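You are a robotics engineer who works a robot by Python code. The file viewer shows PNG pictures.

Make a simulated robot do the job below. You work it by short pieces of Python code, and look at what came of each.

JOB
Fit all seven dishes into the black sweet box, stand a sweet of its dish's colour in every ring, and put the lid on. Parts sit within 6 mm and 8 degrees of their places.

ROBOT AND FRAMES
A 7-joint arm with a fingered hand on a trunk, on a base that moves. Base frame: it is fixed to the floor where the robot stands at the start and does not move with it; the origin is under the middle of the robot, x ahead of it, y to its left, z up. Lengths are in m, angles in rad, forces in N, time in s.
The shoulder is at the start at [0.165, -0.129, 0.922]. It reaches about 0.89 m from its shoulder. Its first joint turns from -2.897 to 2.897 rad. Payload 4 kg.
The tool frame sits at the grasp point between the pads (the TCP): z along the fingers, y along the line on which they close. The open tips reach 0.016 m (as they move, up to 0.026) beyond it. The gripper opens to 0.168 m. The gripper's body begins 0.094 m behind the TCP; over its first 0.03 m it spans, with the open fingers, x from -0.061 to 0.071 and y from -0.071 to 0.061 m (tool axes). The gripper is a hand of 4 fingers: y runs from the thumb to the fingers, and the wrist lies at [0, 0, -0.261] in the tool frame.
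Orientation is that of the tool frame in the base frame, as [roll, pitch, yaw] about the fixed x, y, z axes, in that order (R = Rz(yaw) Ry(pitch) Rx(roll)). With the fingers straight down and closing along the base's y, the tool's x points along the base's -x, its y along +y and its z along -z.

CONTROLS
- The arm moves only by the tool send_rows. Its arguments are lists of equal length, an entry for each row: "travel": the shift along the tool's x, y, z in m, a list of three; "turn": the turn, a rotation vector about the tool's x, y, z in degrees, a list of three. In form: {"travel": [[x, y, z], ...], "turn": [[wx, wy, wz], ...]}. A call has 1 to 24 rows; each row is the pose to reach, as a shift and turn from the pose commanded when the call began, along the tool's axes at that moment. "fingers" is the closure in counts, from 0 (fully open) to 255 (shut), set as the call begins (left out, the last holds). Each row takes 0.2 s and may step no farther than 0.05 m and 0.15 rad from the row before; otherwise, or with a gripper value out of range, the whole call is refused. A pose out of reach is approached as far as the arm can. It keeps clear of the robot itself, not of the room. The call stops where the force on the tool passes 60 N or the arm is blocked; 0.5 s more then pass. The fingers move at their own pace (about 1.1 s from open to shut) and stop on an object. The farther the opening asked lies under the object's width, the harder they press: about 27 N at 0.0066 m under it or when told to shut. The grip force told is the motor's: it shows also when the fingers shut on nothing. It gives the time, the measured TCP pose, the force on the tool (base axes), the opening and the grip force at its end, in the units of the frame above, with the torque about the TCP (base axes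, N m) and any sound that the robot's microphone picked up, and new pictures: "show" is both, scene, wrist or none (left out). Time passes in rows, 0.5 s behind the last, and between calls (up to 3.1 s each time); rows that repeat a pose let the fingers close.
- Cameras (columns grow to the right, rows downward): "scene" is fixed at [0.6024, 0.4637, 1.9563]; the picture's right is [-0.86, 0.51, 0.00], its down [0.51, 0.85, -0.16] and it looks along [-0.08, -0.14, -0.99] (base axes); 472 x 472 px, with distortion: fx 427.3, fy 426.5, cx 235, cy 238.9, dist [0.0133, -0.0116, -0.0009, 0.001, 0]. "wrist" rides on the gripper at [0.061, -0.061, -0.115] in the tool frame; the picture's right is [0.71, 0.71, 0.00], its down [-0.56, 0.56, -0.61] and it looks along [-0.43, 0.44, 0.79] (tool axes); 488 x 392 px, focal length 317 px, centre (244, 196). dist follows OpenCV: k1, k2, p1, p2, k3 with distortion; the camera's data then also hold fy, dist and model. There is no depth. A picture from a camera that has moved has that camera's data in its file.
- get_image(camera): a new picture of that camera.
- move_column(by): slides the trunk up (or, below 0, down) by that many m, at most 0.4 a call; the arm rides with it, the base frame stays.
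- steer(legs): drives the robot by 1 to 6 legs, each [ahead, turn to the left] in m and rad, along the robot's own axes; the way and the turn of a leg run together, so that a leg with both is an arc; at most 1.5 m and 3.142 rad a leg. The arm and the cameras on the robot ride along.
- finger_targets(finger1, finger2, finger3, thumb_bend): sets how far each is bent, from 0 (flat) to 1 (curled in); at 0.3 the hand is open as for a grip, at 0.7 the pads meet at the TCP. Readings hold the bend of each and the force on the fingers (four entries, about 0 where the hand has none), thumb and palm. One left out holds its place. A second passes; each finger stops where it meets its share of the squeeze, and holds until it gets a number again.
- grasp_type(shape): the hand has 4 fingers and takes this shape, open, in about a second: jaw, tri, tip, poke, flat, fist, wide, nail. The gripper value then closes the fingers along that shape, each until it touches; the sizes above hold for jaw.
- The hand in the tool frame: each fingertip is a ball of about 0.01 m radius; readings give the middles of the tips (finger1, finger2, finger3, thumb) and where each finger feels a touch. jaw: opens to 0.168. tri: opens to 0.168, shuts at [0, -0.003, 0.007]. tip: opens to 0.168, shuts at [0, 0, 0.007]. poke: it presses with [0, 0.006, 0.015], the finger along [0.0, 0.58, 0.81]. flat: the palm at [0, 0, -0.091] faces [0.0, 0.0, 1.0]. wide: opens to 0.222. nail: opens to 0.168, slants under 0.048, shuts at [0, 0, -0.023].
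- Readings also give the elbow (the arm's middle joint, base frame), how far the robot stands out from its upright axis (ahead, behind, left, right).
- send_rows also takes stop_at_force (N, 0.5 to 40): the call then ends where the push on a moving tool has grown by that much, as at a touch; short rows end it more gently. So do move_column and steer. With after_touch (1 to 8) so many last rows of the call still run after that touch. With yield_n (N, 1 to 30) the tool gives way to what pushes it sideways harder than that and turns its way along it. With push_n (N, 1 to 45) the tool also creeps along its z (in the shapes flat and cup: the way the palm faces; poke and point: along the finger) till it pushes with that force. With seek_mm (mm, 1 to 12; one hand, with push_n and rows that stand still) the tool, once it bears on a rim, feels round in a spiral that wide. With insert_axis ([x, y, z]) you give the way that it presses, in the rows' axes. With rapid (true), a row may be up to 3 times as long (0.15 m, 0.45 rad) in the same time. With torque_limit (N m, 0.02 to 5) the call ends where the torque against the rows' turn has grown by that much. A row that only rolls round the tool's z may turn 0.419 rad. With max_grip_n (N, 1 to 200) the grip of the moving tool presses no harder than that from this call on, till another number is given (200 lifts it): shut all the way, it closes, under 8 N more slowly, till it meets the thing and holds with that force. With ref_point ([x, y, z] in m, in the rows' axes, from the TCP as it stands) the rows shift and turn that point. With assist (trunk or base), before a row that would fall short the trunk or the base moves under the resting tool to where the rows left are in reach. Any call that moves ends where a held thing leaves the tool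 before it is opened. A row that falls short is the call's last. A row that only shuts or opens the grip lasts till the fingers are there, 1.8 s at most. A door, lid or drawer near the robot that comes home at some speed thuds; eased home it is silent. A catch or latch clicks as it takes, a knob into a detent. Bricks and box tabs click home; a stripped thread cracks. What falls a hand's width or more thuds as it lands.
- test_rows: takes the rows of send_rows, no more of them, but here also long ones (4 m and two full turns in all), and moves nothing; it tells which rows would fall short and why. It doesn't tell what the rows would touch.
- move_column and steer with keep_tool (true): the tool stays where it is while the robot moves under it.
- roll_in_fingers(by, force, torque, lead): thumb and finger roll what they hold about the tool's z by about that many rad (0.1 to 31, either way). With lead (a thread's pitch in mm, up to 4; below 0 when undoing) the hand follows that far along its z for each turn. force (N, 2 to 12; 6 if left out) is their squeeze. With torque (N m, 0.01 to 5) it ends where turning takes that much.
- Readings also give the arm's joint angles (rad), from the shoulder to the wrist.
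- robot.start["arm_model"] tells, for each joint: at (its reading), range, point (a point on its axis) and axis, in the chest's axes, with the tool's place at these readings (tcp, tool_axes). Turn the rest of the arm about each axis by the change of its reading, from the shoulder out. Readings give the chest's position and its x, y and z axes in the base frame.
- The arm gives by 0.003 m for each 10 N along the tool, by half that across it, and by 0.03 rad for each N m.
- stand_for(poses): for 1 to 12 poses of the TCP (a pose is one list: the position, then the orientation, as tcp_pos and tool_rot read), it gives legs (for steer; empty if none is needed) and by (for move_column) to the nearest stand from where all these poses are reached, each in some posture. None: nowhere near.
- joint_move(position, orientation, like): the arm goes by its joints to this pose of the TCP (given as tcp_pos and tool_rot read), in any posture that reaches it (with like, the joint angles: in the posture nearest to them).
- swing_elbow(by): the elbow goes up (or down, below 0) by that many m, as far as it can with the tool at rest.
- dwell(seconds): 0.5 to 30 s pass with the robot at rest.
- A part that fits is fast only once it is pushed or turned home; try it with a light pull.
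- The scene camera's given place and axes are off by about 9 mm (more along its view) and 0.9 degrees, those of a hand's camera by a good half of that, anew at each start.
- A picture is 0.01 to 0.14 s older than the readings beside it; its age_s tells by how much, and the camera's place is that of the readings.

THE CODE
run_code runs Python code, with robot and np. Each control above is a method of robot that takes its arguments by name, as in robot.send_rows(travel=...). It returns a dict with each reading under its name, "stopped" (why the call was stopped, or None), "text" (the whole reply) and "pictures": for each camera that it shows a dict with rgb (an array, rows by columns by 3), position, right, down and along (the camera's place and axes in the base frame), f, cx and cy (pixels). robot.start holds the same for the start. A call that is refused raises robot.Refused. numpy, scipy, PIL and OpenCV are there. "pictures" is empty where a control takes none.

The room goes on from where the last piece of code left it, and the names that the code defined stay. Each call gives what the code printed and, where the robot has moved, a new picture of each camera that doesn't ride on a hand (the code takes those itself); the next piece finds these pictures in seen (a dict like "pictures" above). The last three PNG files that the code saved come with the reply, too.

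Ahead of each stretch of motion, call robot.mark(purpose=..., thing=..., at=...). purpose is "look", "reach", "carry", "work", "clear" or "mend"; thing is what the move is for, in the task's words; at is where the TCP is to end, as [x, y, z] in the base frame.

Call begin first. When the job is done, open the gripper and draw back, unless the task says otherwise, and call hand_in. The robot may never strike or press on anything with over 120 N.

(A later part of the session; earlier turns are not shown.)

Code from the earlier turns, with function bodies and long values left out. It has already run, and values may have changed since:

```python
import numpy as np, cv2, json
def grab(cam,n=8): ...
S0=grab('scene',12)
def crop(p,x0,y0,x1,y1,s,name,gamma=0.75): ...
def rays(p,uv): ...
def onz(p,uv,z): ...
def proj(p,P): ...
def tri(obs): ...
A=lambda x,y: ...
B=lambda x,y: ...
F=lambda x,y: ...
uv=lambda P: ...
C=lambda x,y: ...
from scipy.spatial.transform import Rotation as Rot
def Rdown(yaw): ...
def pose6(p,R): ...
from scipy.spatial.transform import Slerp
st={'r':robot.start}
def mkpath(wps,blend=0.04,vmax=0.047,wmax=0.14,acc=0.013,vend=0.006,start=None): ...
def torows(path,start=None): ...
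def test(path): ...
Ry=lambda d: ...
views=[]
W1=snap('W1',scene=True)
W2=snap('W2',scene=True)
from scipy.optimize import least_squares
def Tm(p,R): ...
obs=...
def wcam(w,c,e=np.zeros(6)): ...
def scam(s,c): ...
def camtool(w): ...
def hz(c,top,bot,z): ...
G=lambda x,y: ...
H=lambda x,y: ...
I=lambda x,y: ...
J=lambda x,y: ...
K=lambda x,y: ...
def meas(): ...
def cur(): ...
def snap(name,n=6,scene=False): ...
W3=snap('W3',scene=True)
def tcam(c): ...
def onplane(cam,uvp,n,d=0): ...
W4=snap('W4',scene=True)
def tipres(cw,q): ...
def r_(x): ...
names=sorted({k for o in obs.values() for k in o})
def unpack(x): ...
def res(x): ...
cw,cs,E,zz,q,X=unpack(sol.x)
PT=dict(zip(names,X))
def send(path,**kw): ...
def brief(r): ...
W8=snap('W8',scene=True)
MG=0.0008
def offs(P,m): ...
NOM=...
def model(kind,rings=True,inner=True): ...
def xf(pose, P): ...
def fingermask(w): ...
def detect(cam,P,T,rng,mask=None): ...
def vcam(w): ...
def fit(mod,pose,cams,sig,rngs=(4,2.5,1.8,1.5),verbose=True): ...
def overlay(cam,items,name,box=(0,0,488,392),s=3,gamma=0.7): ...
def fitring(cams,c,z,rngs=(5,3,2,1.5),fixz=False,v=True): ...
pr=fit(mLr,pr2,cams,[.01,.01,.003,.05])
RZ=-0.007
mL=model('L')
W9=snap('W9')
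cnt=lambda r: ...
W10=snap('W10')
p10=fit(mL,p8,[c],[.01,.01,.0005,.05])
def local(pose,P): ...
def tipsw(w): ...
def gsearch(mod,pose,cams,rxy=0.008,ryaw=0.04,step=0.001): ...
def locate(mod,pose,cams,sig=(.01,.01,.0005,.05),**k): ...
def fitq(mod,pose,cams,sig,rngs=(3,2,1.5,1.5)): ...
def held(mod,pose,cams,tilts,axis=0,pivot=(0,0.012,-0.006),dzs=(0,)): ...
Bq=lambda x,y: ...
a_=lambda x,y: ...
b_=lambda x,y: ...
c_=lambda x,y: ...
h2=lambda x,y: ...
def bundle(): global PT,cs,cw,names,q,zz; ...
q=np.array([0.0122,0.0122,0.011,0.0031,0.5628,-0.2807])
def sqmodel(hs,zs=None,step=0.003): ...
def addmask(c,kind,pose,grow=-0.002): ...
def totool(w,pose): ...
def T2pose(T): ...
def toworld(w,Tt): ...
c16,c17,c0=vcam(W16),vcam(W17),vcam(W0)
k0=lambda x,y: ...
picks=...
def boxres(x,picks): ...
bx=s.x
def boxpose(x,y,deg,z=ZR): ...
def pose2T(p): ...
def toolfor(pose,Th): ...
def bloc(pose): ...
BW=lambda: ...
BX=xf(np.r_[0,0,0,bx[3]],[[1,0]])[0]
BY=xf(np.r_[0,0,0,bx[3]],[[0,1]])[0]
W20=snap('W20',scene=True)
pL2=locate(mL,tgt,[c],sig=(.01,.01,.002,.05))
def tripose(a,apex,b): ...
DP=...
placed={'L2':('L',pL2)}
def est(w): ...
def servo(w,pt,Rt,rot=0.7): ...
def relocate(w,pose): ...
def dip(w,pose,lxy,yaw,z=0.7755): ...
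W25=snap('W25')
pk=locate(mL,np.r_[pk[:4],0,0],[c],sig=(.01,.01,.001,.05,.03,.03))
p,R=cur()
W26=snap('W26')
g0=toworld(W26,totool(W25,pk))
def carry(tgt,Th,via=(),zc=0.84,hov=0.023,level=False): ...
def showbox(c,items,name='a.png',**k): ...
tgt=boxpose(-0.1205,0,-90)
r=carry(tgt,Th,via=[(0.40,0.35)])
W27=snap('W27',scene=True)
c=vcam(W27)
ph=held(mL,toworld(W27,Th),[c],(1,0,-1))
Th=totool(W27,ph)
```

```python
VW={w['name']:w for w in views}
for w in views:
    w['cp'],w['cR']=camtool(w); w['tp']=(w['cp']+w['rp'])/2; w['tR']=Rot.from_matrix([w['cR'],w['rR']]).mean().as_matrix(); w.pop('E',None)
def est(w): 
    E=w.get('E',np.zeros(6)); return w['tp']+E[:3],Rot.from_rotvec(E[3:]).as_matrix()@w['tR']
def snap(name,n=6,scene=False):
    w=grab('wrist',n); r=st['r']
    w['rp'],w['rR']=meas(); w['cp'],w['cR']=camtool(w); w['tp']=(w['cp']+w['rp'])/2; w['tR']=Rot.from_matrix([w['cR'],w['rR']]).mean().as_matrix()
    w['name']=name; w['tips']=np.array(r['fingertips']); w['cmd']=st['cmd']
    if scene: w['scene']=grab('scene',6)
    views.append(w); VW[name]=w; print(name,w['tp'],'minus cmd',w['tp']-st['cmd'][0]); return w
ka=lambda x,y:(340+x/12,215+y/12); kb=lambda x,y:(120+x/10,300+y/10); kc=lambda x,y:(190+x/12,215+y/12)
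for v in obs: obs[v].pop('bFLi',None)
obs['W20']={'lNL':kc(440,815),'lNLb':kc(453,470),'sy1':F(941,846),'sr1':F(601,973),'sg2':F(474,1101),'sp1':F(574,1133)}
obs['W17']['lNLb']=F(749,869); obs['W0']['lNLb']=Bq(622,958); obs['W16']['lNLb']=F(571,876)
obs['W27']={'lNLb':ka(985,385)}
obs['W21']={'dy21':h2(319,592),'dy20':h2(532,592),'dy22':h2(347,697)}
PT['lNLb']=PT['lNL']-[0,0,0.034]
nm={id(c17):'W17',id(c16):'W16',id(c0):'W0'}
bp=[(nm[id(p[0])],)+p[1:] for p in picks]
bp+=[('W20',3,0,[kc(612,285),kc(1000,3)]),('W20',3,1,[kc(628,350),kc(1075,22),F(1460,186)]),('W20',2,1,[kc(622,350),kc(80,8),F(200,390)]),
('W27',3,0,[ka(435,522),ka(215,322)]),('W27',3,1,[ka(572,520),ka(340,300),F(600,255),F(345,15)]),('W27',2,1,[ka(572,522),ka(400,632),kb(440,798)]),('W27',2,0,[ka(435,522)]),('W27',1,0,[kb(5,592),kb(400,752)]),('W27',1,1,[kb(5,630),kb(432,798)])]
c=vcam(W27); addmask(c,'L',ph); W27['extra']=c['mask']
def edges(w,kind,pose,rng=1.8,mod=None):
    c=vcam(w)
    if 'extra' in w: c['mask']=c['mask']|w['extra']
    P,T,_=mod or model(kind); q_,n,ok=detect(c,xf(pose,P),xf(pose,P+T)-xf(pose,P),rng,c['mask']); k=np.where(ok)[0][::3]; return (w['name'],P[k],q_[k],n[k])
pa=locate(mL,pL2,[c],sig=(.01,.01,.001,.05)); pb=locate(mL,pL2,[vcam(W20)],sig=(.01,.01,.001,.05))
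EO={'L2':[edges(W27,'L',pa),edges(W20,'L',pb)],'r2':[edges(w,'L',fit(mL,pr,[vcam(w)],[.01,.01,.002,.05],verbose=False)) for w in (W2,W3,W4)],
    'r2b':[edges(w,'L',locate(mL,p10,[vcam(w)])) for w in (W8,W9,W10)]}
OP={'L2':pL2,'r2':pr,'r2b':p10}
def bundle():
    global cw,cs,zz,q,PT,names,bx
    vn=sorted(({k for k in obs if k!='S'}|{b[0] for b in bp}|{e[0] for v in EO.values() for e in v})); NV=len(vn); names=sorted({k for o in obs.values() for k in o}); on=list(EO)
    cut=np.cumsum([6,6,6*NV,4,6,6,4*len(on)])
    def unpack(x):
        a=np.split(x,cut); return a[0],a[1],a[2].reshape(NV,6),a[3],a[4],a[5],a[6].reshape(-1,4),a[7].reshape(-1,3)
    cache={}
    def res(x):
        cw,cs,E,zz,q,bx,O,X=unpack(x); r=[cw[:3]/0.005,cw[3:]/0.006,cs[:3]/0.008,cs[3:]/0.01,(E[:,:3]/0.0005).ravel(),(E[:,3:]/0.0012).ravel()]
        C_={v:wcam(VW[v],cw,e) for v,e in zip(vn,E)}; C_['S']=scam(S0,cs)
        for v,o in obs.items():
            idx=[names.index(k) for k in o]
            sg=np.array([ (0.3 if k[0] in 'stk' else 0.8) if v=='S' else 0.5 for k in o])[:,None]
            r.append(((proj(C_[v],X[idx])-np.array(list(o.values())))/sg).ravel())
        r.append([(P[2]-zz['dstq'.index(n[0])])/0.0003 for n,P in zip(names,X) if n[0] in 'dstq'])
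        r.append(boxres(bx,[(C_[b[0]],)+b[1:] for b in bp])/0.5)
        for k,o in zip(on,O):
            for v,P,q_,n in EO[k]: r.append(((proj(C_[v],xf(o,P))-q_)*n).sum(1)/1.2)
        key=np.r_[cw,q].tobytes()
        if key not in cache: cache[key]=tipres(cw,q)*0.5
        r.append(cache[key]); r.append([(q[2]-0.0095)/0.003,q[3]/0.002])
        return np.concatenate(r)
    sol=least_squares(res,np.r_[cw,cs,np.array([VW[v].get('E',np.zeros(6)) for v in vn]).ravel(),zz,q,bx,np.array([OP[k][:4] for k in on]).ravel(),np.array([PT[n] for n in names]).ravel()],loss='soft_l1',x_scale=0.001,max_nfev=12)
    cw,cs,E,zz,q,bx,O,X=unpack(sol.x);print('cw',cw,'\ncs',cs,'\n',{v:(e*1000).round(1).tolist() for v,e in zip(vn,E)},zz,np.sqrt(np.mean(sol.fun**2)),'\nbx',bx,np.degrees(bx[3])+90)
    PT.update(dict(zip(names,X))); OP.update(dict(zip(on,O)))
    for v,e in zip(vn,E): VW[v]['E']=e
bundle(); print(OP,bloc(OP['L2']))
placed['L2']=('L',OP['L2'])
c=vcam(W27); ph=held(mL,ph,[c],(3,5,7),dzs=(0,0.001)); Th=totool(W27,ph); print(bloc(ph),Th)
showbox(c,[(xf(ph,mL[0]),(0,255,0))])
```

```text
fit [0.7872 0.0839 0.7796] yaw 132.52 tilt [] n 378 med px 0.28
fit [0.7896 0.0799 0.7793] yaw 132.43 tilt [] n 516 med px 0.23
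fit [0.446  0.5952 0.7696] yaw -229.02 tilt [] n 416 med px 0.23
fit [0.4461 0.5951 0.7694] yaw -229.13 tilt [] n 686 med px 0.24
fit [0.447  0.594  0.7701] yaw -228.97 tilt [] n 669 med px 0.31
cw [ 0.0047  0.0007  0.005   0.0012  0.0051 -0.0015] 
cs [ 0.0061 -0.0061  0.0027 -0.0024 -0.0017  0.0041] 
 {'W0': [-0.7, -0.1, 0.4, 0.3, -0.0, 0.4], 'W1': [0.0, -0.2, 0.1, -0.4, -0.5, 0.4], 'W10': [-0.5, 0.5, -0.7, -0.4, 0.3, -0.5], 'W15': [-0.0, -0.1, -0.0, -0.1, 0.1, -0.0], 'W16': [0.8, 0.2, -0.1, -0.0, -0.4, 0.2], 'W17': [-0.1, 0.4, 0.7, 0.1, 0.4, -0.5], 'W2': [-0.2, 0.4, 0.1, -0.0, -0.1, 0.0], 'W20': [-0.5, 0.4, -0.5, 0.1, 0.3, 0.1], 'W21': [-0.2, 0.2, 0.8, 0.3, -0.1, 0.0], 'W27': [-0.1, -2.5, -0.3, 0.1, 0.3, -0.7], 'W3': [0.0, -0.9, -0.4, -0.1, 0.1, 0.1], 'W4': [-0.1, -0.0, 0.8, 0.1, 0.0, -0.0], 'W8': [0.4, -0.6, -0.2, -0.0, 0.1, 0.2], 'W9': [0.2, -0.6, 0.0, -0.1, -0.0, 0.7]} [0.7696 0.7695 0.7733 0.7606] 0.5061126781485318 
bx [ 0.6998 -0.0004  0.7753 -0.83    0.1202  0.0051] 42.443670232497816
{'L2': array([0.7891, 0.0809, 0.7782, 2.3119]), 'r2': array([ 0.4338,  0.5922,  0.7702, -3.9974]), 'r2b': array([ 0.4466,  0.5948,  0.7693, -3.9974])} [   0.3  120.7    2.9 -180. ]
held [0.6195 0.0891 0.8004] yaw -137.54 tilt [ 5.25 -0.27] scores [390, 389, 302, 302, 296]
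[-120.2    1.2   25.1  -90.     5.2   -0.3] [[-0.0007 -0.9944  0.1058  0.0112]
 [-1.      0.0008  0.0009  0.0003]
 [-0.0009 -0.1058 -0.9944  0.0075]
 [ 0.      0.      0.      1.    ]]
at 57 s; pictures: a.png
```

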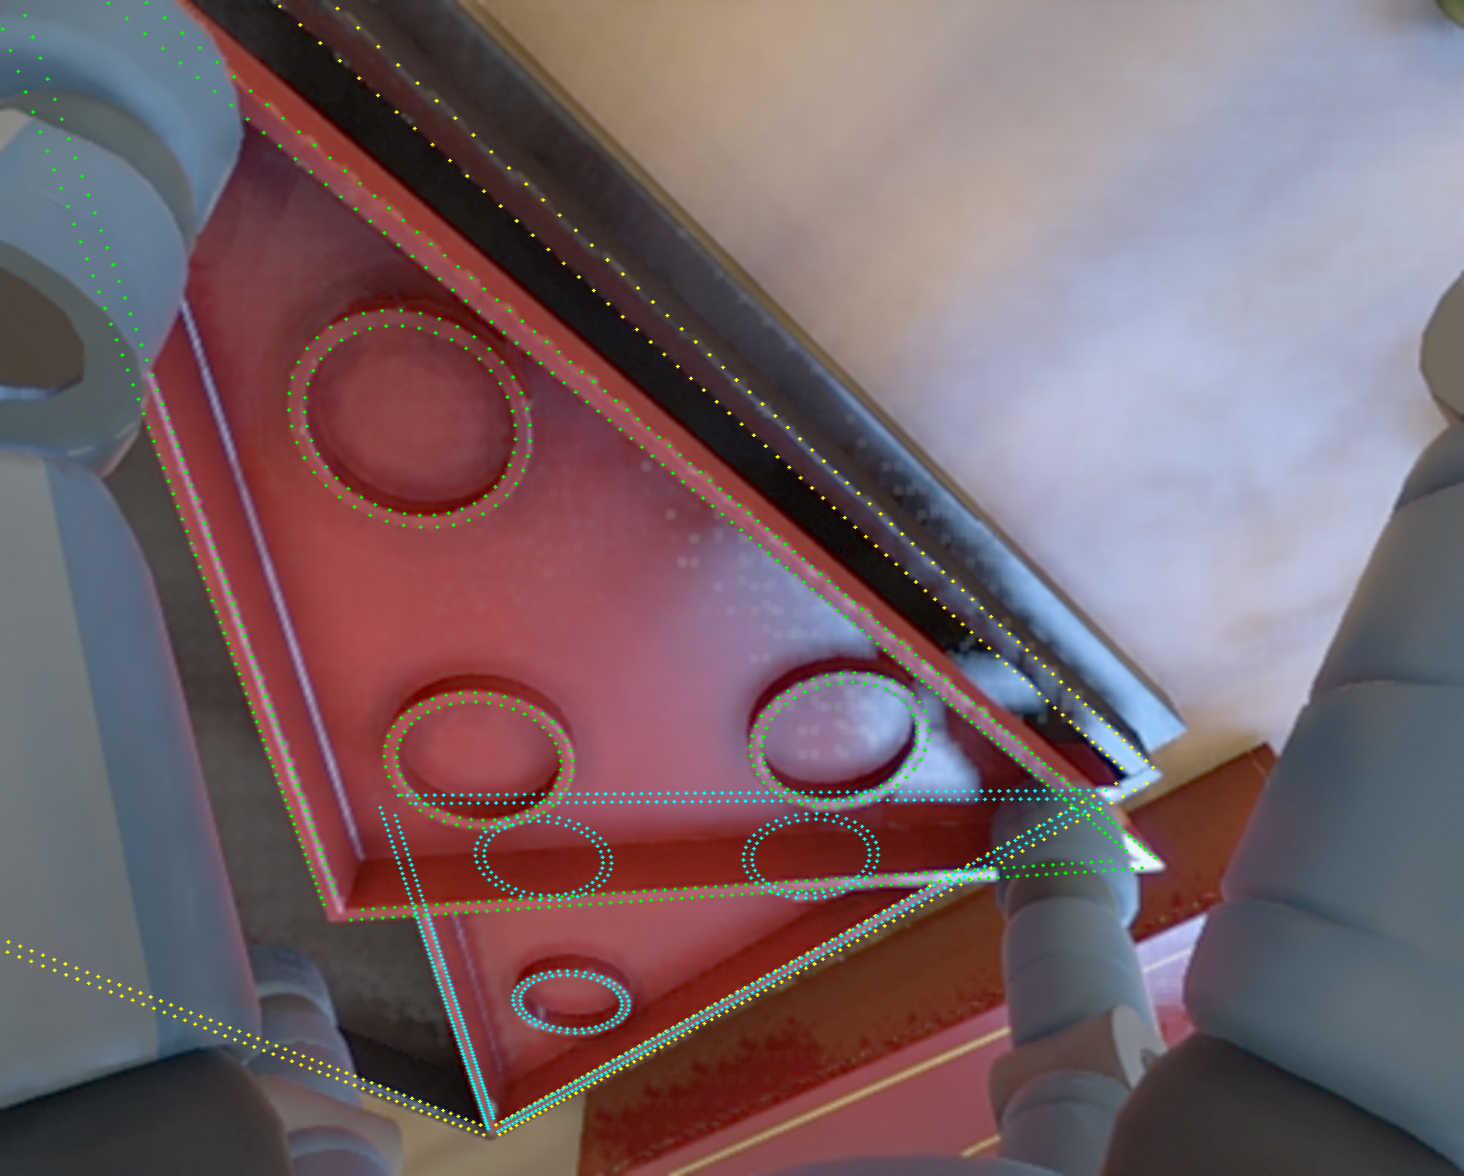

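```python
def lower(w,Th,tgt,extra=0.004,force=3):
    pt,Rt=toolfor(tgt,Th); pc,Rc=servo(w,pt,Rt,rot=1.0); p0,R0=cur(); H=p0[2]-pc[2]
    rv=Rot.from_matrix(Rc@R0.T).as_rotvec(); n0=max(2,int(np.ceil(np.linalg.norm(rv)/0.03)))
    path=[(np.r_[p0[:2]+(pc-p0)[:2]*(i+1)/n0,p0[2]-0.002*(i+1)/n0],Rot.from_rotvec(rv*(i+1)/n0).as_matrix()@R0) for i in range(n0)]
    z=p0[2]-0.002
    while z>pc[2]-extra:
        z-=0.004 if z-pc[2]>0.007 else 0.0015; path.append((np.r_[pc[:2],z],Rc))
    return send(path,stop_at_force=force)
tgt=np.r_[boxpose(-0.1203,0,-90),np.radians(2.3),0]
r=lower(W27,Th,tgt)
W28=snap('W28'); c=vcam(W28)
ph=held(mL,toworld(W28,Th),[c],(1,3,5)); print(bloc(ph))
showbox(c,[(xf(ph,mL[0]),(0,255,0))])
```

```text
t 58.9 stop stopped in row 6: the force on the tool changed by as much as was asked; the commanded pose now lies on the row's line, as far along as the tool got | tcp [0.6247, 0.0801, 0.7983] yaw 42.19 z [-0.0442  0.0449] F [0.4, 1.1, 0.0] w 0.1634 g 0.1 ff [0.1, 5.6, 0.0, 0.0, 6.3]
   touch [None, [-0.0025, 0.0932, 0.0133], None, [-0.0012, -0.0951, 0.0123]]
W28 [0.6242 0.0813 0.7987] minus cmd [-0.0018  0.0005  0.0004]
held [0.6134 0.0883 0.7934] yaw -138.85 tilt [-0.79 -2.42] scores [168, 145, 142]
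[-123.7   -3.9   18.   -91.3   -0.8   -2.4]
at 59 s; pictures: scene, a.png
```

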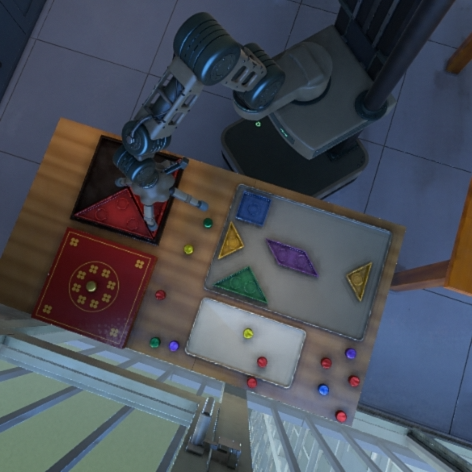

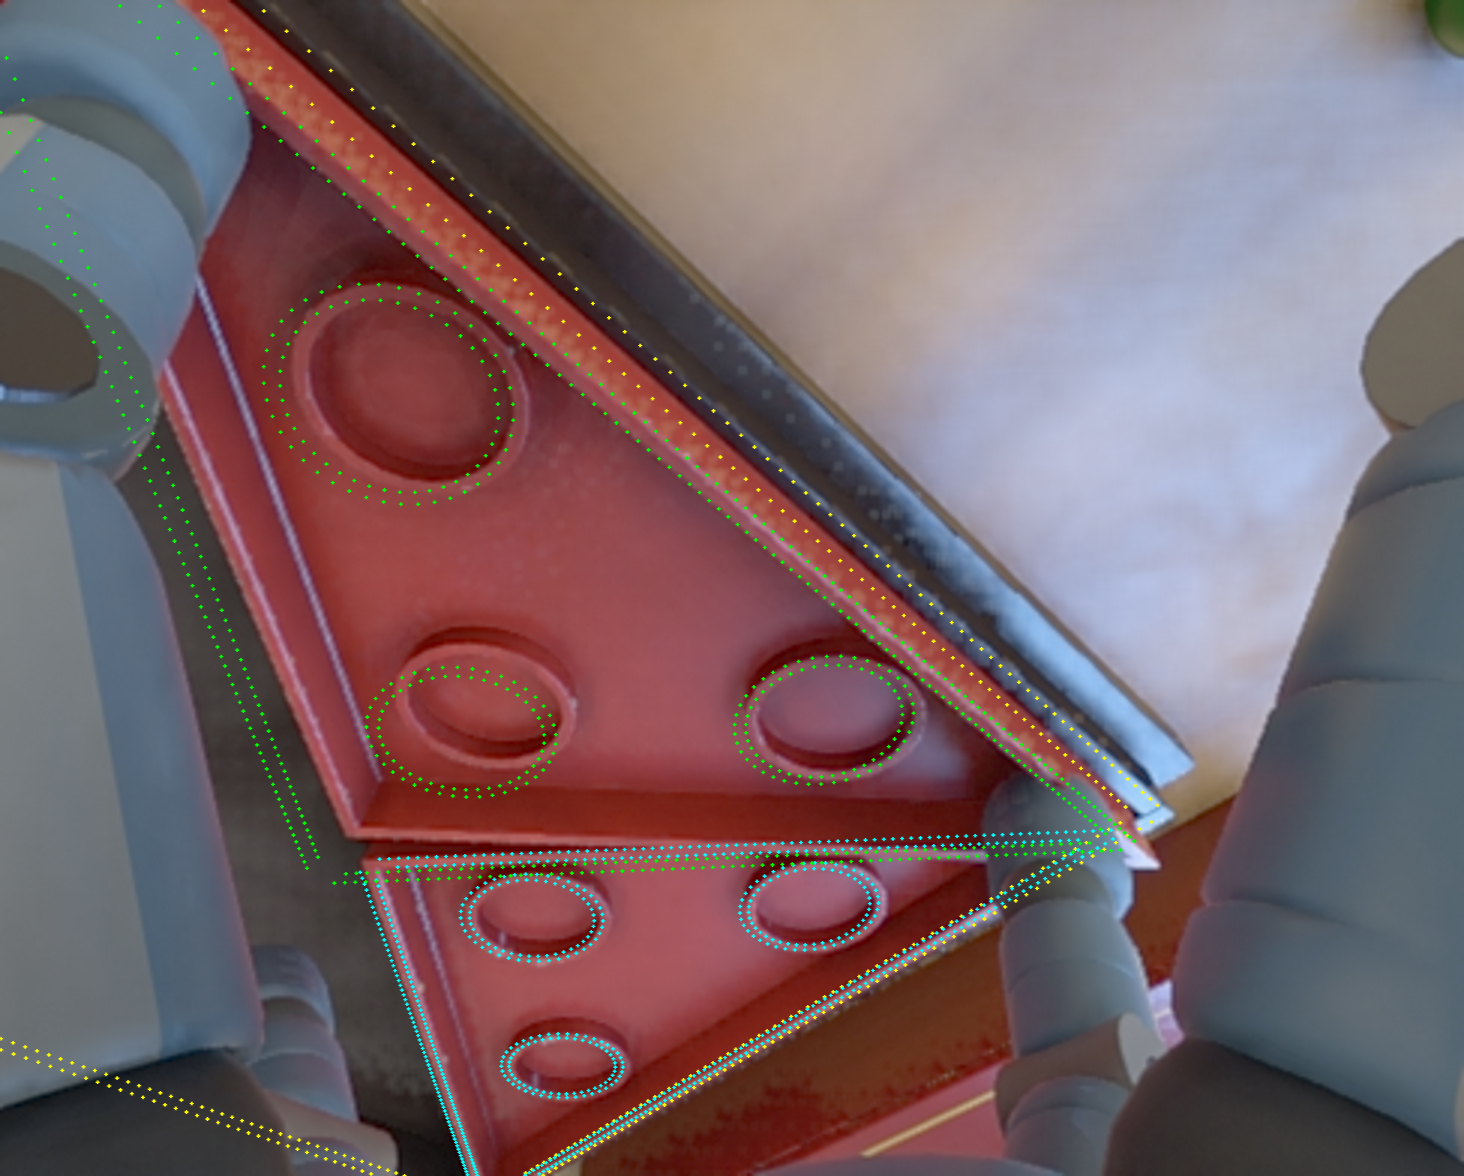

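```python
def staticmodel():
    Ps=[];Ts=[]
    for kd,p in placed.values():
        P,T,_=model(kd); W=xf(p,P); Ps.append(W); Ts.append(xf(p,P+T)-W)
    P,T,_=sqmodel([bx[4],bx[4]+bx[5]]); W=xf(bx[:4],P); WT_=xf(bx[:4],P+T)-W
    Ps.append(W[320:]); Ts.append(WT_[320:])
    return np.concatenate(Ps),np.concatenate(Ts),None
def register(w,heldkp=None,rxy=0.005):
    w.pop('E',None); c=vcam(w)
    if heldkp: addmask(c,*heldkp)
    mod=staticmodel(); s_=gsearch(mod,np.zeros(4),[c],rxy=rxy,ryaw=0); E=np.r_[-s_[:2],0,0,0,0]; P,T,_=mod
    for rng in (2,1.5,1.5):
        c2=wcam(w,cw,E); q_,n,ok=detect(c2,P,T,rng,c['mask'])
        f=lambda e:np.r_[((proj(wcam(w,cw,e),P[ok])-q_[ok])*n[ok]).sum(1)/0.5,0*e]
        def f(e):
            d=((proj(wcam(w,cw,e),P[ok])-q_[ok])*n[ok]).sum(1)/0.5
            return np.r_[np.sign(d)*np.sqrt(np.log1p(d*d))/3,e/[.002,.002,.0007,.0015,.0015,.0015]]
        s=least_squares(f,E,x_scale=0.001); E=s.x
    w['E']=E; print('register',(E*1000).round(1),ok.sum()); return vcam(w)
c=vcam(W28); ph=held(mL,toworld(W28,Th),[c],(-3,-5,-7,-9))
Th=totool(W28,ph); c=register(W28,('L',ph)); ph=toworld(W28,Th); print(bloc(ph),Th)
print(local(bx[:4],xf(ph,offs(NOM['L'],MG))))
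showbox(c,[(xf(ph,mL[0]),(0,255,0))])
```

```text
held [0.6148 0.0889 0.7928] yaw -138.02 tilt [-7.09  0.17] scores [349, 349, 241, 204]
register [ 0.3 -1.6 -0.3  0.4  0.3  0.1] 614
[-121.8   -3.3   17.1  -90.5   -7.1    0.2] [[ 0.0032 -0.9982 -0.0603  0.0115]
 [-1.     -0.0029 -0.0056 -0.0019]
 [ 0.0054  0.0603 -0.9982  0.0067]
 [ 0.      0.      0.      1.    ]]
[[-0.1201  0.1147  0.0174]
 [-0.122  -0.1214  0.0167]
 [-0.0039 -0.0043  0.0024]]
at 59 s; pictures: a.png
```

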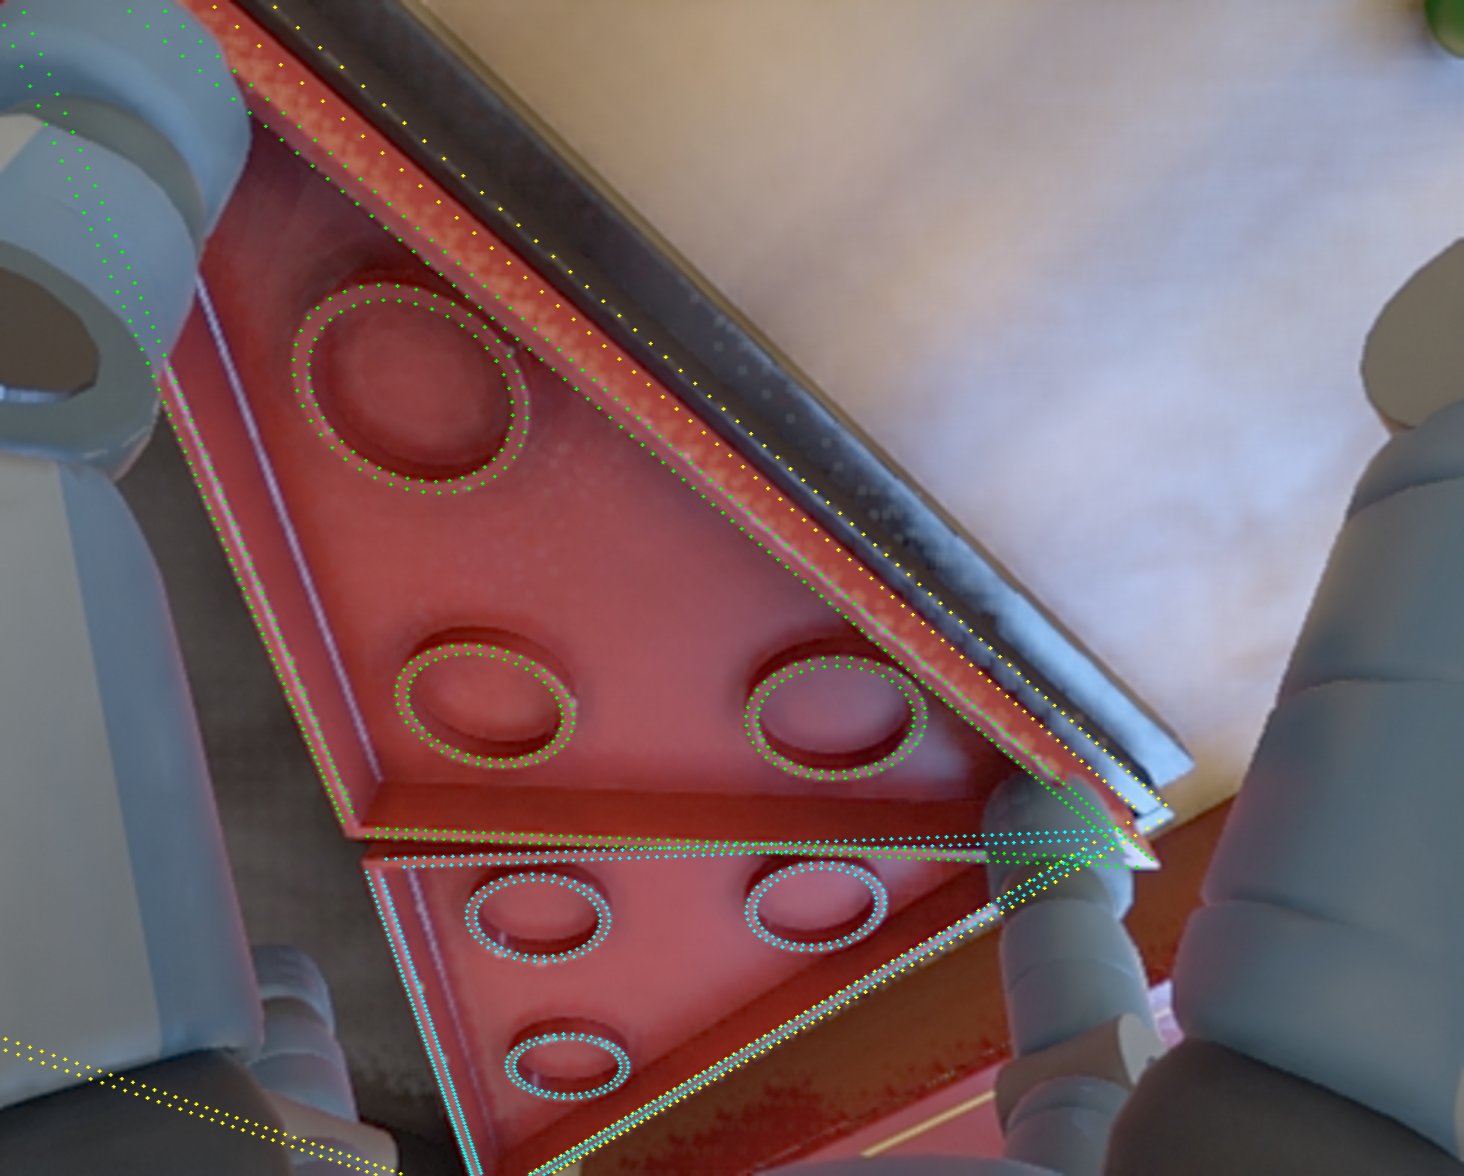

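```python
p,R=cur(); pe,Re=est(W28)
dz=Rot.from_rotvec([0,0,np.radians(0.5)]).as_matrix()
R1=dz@R; R2=Ry(np.degrees(np.arctan2(R1[1,1],R1[0,1]))); sl=Slerp([0,1],Rot.from_matrix([R1,R2]))
a=p+BX*0.0028+BY*0.003
ds=[0,0.0,0.002,0.005,0.008,0.0105,0.0125,0.014,0.0155,0.017]
path=[(a-[0,0,d]-BX*0.001*min(1,max(0,(d-0.005)/0.007)),sl(min(1,d/0.012)).as_matrix()) for d in ds]
path[0]=(path[0][0]+[0,0,0.0005],path[0][1])
r=send(path,stop_at_force=3)
W29=snap('W29'); c=vcam(W29)
ph=held(mL,toworld(W29,Th),[c],(1,-1,-3,-6)); Th=totool(W29,ph); c=register(W29,('L',ph)); ph=toworld(W29,Th); print(bloc(ph))
print(local(bx[:4],xf(ph,offs(NOM['L'],MG))))
showbox(c,[(xf(ph,mL[0]),(0,255,0))])
```

```text
t 59.7 stop stopped in row 2: the force on the tool changed by as much as was asked; the commanded pose now lies on the row's line, as far along as the tool got | tcp [0.6248, 0.0811, 0.7967] yaw 42.31 z [-0.0471  0.045 ] F [0.5, -0.5, -0.8] w 0.1649 g 0.0 ff [0.0, 9.8, 0.0, 0.1, 10.7]
   touch [None, [-0.001, 0.0948, 0.013], None, [-0.0006, -0.0942, 0.0121]]
W29 [0.6245 0.0817 0.7974] minus cmd [-0.0016  0.0009 -0.0009]
held [0.6156 0.0896 0.7912] yaw -137.71 tilt [-6.14 -0.15] scores [345, 219, 198, 177]
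register [ 0.9 -2.9  0.3  0.1 -0.3  0.2] 620
[-120.5   -2.7   16.1  -90.1   -6.1   -0.1]
[[-0.1194  0.1154  0.0158]
 [-0.12   -0.1207  0.0163]
 [-0.0023 -0.003   0.0034]]
at 60 s; pictures: scene, a.png
```

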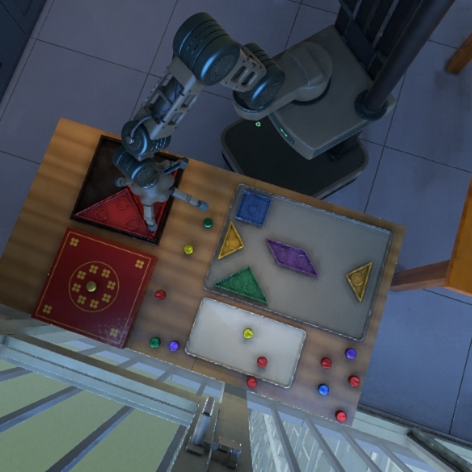

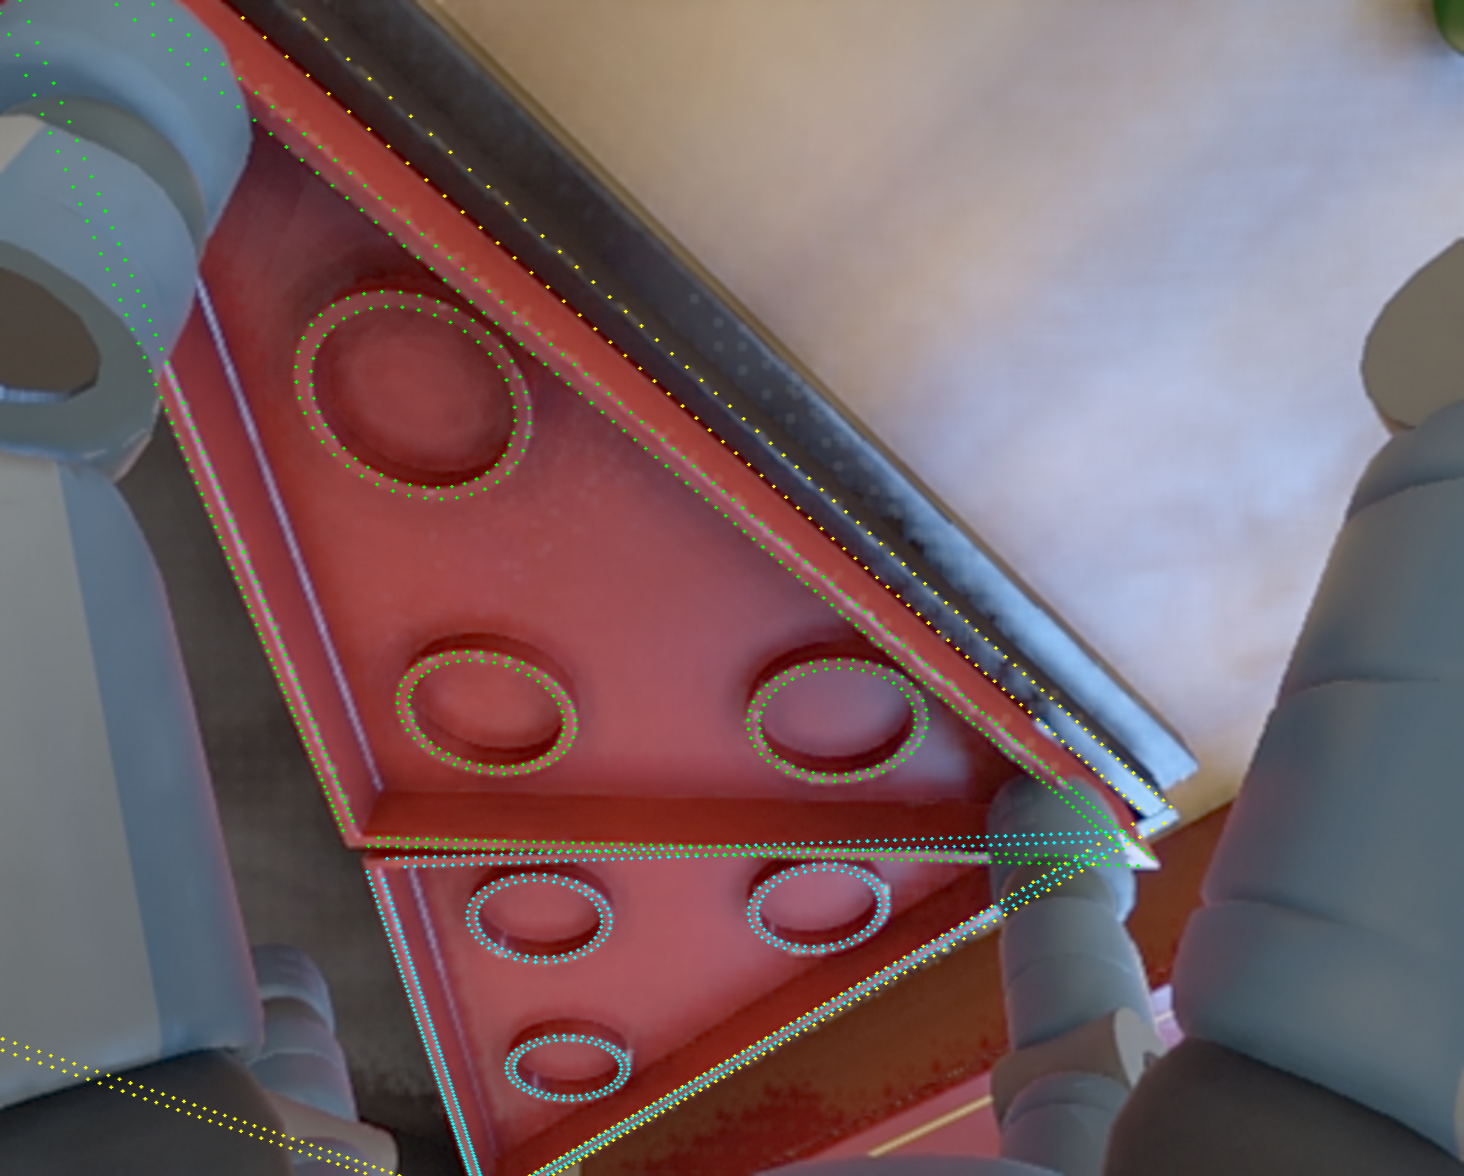

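```python
p,R=cur()
R2=Ry(np.degrees(np.arctan2(R[1,1],R[0,1]))); sl=Slerp([0,1],Rot.from_matrix([R,R2]))
a=p+BX*0.0015+BY*0.0028
ds=[-0.001,-0.0005,0.002,0.005,0.008,0.0105,0.012,0.0135,0.015]
path=[(a-[0,0,d]-BX*0.001*min(1,max(0,(d-0.005)/0.007)),sl(min(1,max(0,d)/0.012)).as_matrix()) for d in ds]
r=send(path,stop_at_force=6)
W30=snap('W30'); c=vcam(W30)
ph=held(mL,toworld(W30,Th),[c],(2,0,-2,-5)); Th=totool(W30,ph); c=register(W30,('L',ph)); ph=toworld(W30,Th); print(bloc(ph))
print(local(bx[:4],xf(ph,offs(NOM['L'],MG))))
showbox(c,[(xf(ph,mL[0]),(0,255,0))])
```

```text
t 62.0 stop  | tcp [0.6275, 0.082, 0.786] yaw 42.30 z [0.0019 0.0003] F [-0.2, -1.1, 5.3] w 0.1639 g 0.1 ff [0.1, 21.8, 0.0, 0.1, 19.7]
   touch [None, [-0.0007, 0.0952, 0.0127], None, [-0.0013, -0.0979, 0.0111]]
W30 [0.6275 0.0831 0.7858] minus cmd [-0.001   0.0007  0.0025]
held [0.6182 0.0895 0.7785] yaw -137.82 tilt [0.23 0.14] scores [419, 316, 252, 212]
register [ 0.2 -2.3 -0.3  0.3  0.1  0.4] 621
[-119.6   -0.9    2.9  -90.2    0.2    0.1]
[[-0.1183  0.1172  0.0032]
 [-0.1193 -0.1189  0.0026]
 [-0.0007 -0.0014  0.0033]]
at 62 s; pictures: scene, a.png
```

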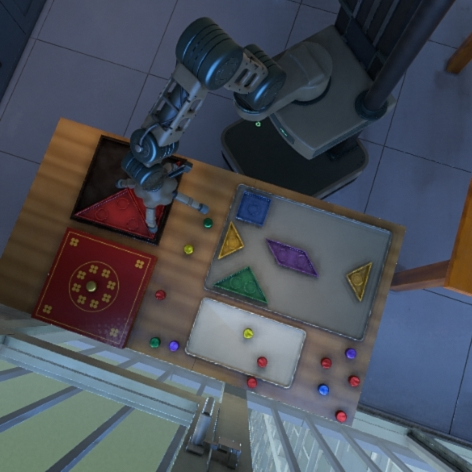

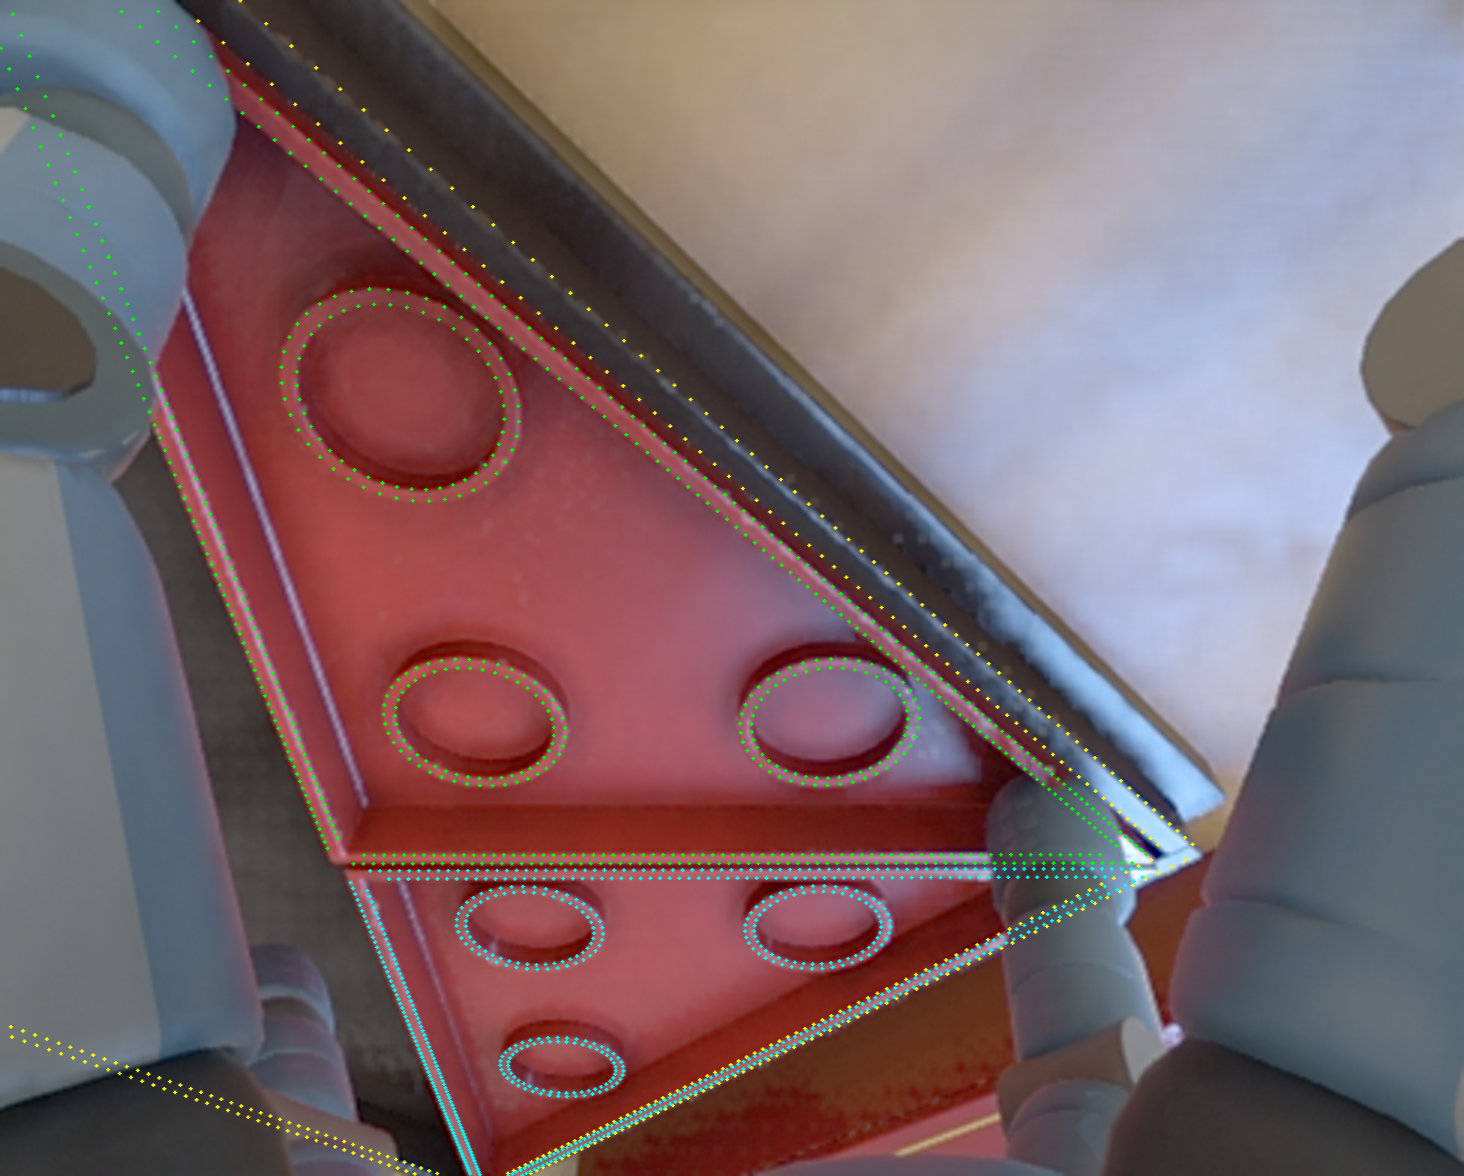

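```python
p,R=cur(); a=p+[0,0,0.002]-BX*0.0014+BY*0.0016
r=send([(p+[0,0,0.002],R),(a,R)])
robot.mark(purpose='clear',thing='red dish',at=[0.60,0.06,0.86])
b=a+BX*0.002+[0,0,0.001]
path=[(a,R),(b,R)]+mkpath([(b+[0,0,0.03],R),((0.60,0.06,0.865),Ry(55))],start=(b,R),blend=0.02,acc=0.008,vmax=0.035)
r=send(path,fingers=40)
W31=snap('W31',scene=True); c=register(W31)
pL1=locate(mL,boxpose(-0.12,0,-90),[c],sig=(.01,.01,.001,.05),rxy=0.004); print(bloc(pL1)); placed['L1']=('L',pL1)
showbox(c,[])
c1=vcam(W1); KD={'p':'P','g':'M','y1':'S','b':'Q','y2':'S'}
for k in ('p','g','y1','b'):
    DP[k]=locate(model(KD[k],rings=False),DP[k],[c1],sig=(.01,.01,.0003,.05),rxy=0.004)
for k,pxs in {'p':[F(978,498),F(1126,498)],'g':[F(717,720),F(811,720)],'y1':[F(599,524)],'b':[F(654,218)]}.items():
    for px in pxs:
        x=fitring([c1],onz(c1,px,0.7628),0.7628,rngs=(1.5,1.2),fixz=True); print(k,local(DP[k],x[:3]))
```

```text
t 62.9 stop  | tcp [0.6264, 0.0853, 0.7853] yaw 42.47 z [ 0.0017 -0.0012] F [0.0, 0.1, -0.1] w 0.1645 g 0.2 ff [0.0, 26.7, 0.0, 0.1, 22.0]
   touch [None, [-0.0009, 0.0961, 0.0128], None, [-0.0009, -0.0957, 0.0129]]
t 65.6 stop stopped in row 9: the held thing left the tool; the commanded pose is now the measured one | tcp [0.6004, 0.0611, 0.8645] yaw 54.04 z [0.0079 0.0024] F [0.5, 0.4, -0.3] w 0.1414 g 0.1 ff [0.0, 0.0, 0.0, 0.0, 0.0]
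W31 [0.5995 0.0616 0.8643] minus cmd [-0.0009  0.0005 -0.0002]
register [ 0.9 -2.3 -0.2 -0.3  0.   0.6] 804
fit [0.6225 0.0838 0.7767] yaw -137.59 tilt [] n 330 med px 0.44
[-114.3   -0.3    1.4  -90. ]
fit [0.3998 0.4078 0.7698] yaw -48.85 tilt [] n 232 med px 0.28
fit [0.5771 0.4248 0.7698] yaw -228.70 tilt [] n 342 med px 0.19
fit [0.5369 0.2711 0.7698] yaw 41.00 tilt [] n 234 med px 0.14
fit [0.4191 0.2353 0.7707] yaw -48.93 tilt [] n 257 med px 0.23
p [ 0.0269  0.0008 -0.007 ]
p [-0.0289  0.001  -0.007 ]
g [-0.0198  0.029  -0.007 ]
g [ 0.0214  0.0274 -0.007 ]
y1 [-0.0012  0.0253 -0.007 ]
b [-0.     -0.0007 -0.0079]
at 66 s; pictures: scene, a.png
```

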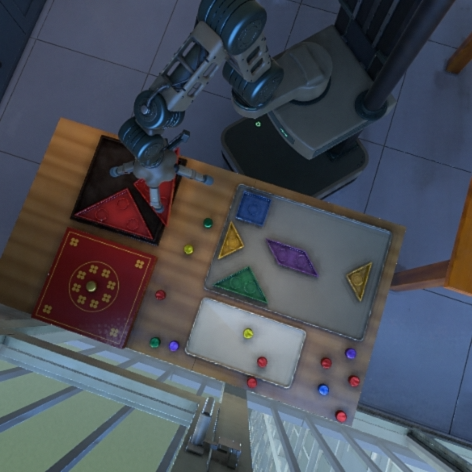

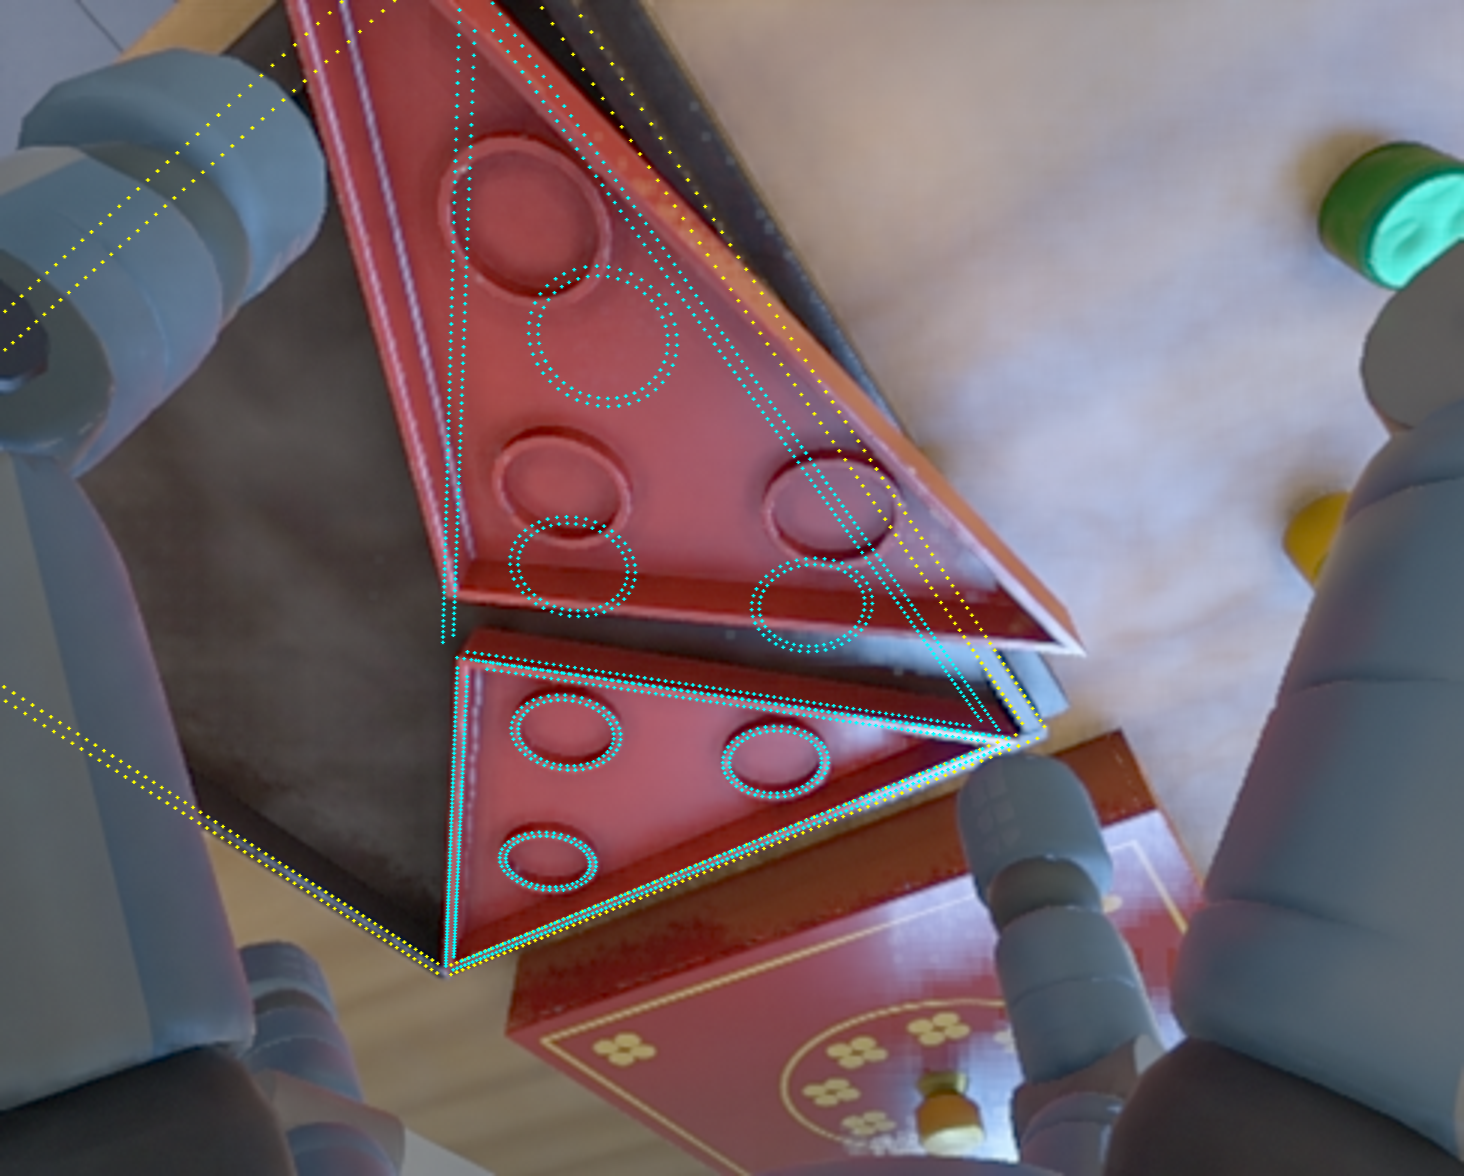

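```python
del placed['L1']
print(r['text'][-300:])
c=vcam(W31)
P3=np.array([[0,0.12-MG*1.414,0],[-0.118,MG,0],[0,0.0731,RZ],[-0.047,0.026,RZ],[0.047,0.026,RZ]])
px=np.array([F(449,598),F(1087,656),F(562,491),F(832,510),F(525,219)])
s=least_squares(lambda x:(proj(c,xf(x,P3))-px).ravel(),np.r_[boxpose(-0.12,0,-90),0,0],x_scale=0.001); print(s.fun.round(1))
pm=fit(mL,s.x,[c],(.01,.01,.005,.05,.1,.1),rngs=(2,1.5,1.5)); print(bloc(pm)); print(local(bx[:4],xf(pm,offs(NOM['L'],MG))))
showbox(c,[(xf(pm,mL[0]),(0,255,0))],s=2)
sc=scam(grab('scene',6),cs); overlay(sc,[(BW()[::3],(255,255,0)),(xf(pm,mL[0][:400:2]),(0,255,0))],'b.png',(60,120,220,260),8,0.55)
```

```text
04]
robot x, y, heading: [0.0586, -0.001, -0.004]
stands out: [0.656, 0.255, 0.267, 0.267]
chest position: [0.0598, 0.0005, 1.0013]
chest axes: [[1.0, -0.0002, 0.0], [0.0002, 1.0, -0.0001], [0.0, 0.0001, 1.0]]
stopped in row 9: the held thing left the tool; the commanded pose is now the measured one
[-0.1 -0.4  0.7 -0.5 -0.3  0.1 -0.8  0.7  0.4  0. ]
fit [0.5864 0.0705 0.7929] yaw -128.00 tilt [-6.78  0.86] n 598 med px 0.32
[-128.8  -35.8   17.5  -80.4   -6.8    0.9]
[[-0.1475  0.0807  0.0192]
 [-0.1085 -0.1521  0.0157]
 [-0.0124 -0.0161  0.0035]]
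at 66 s; pictures: a.png, b.png
```

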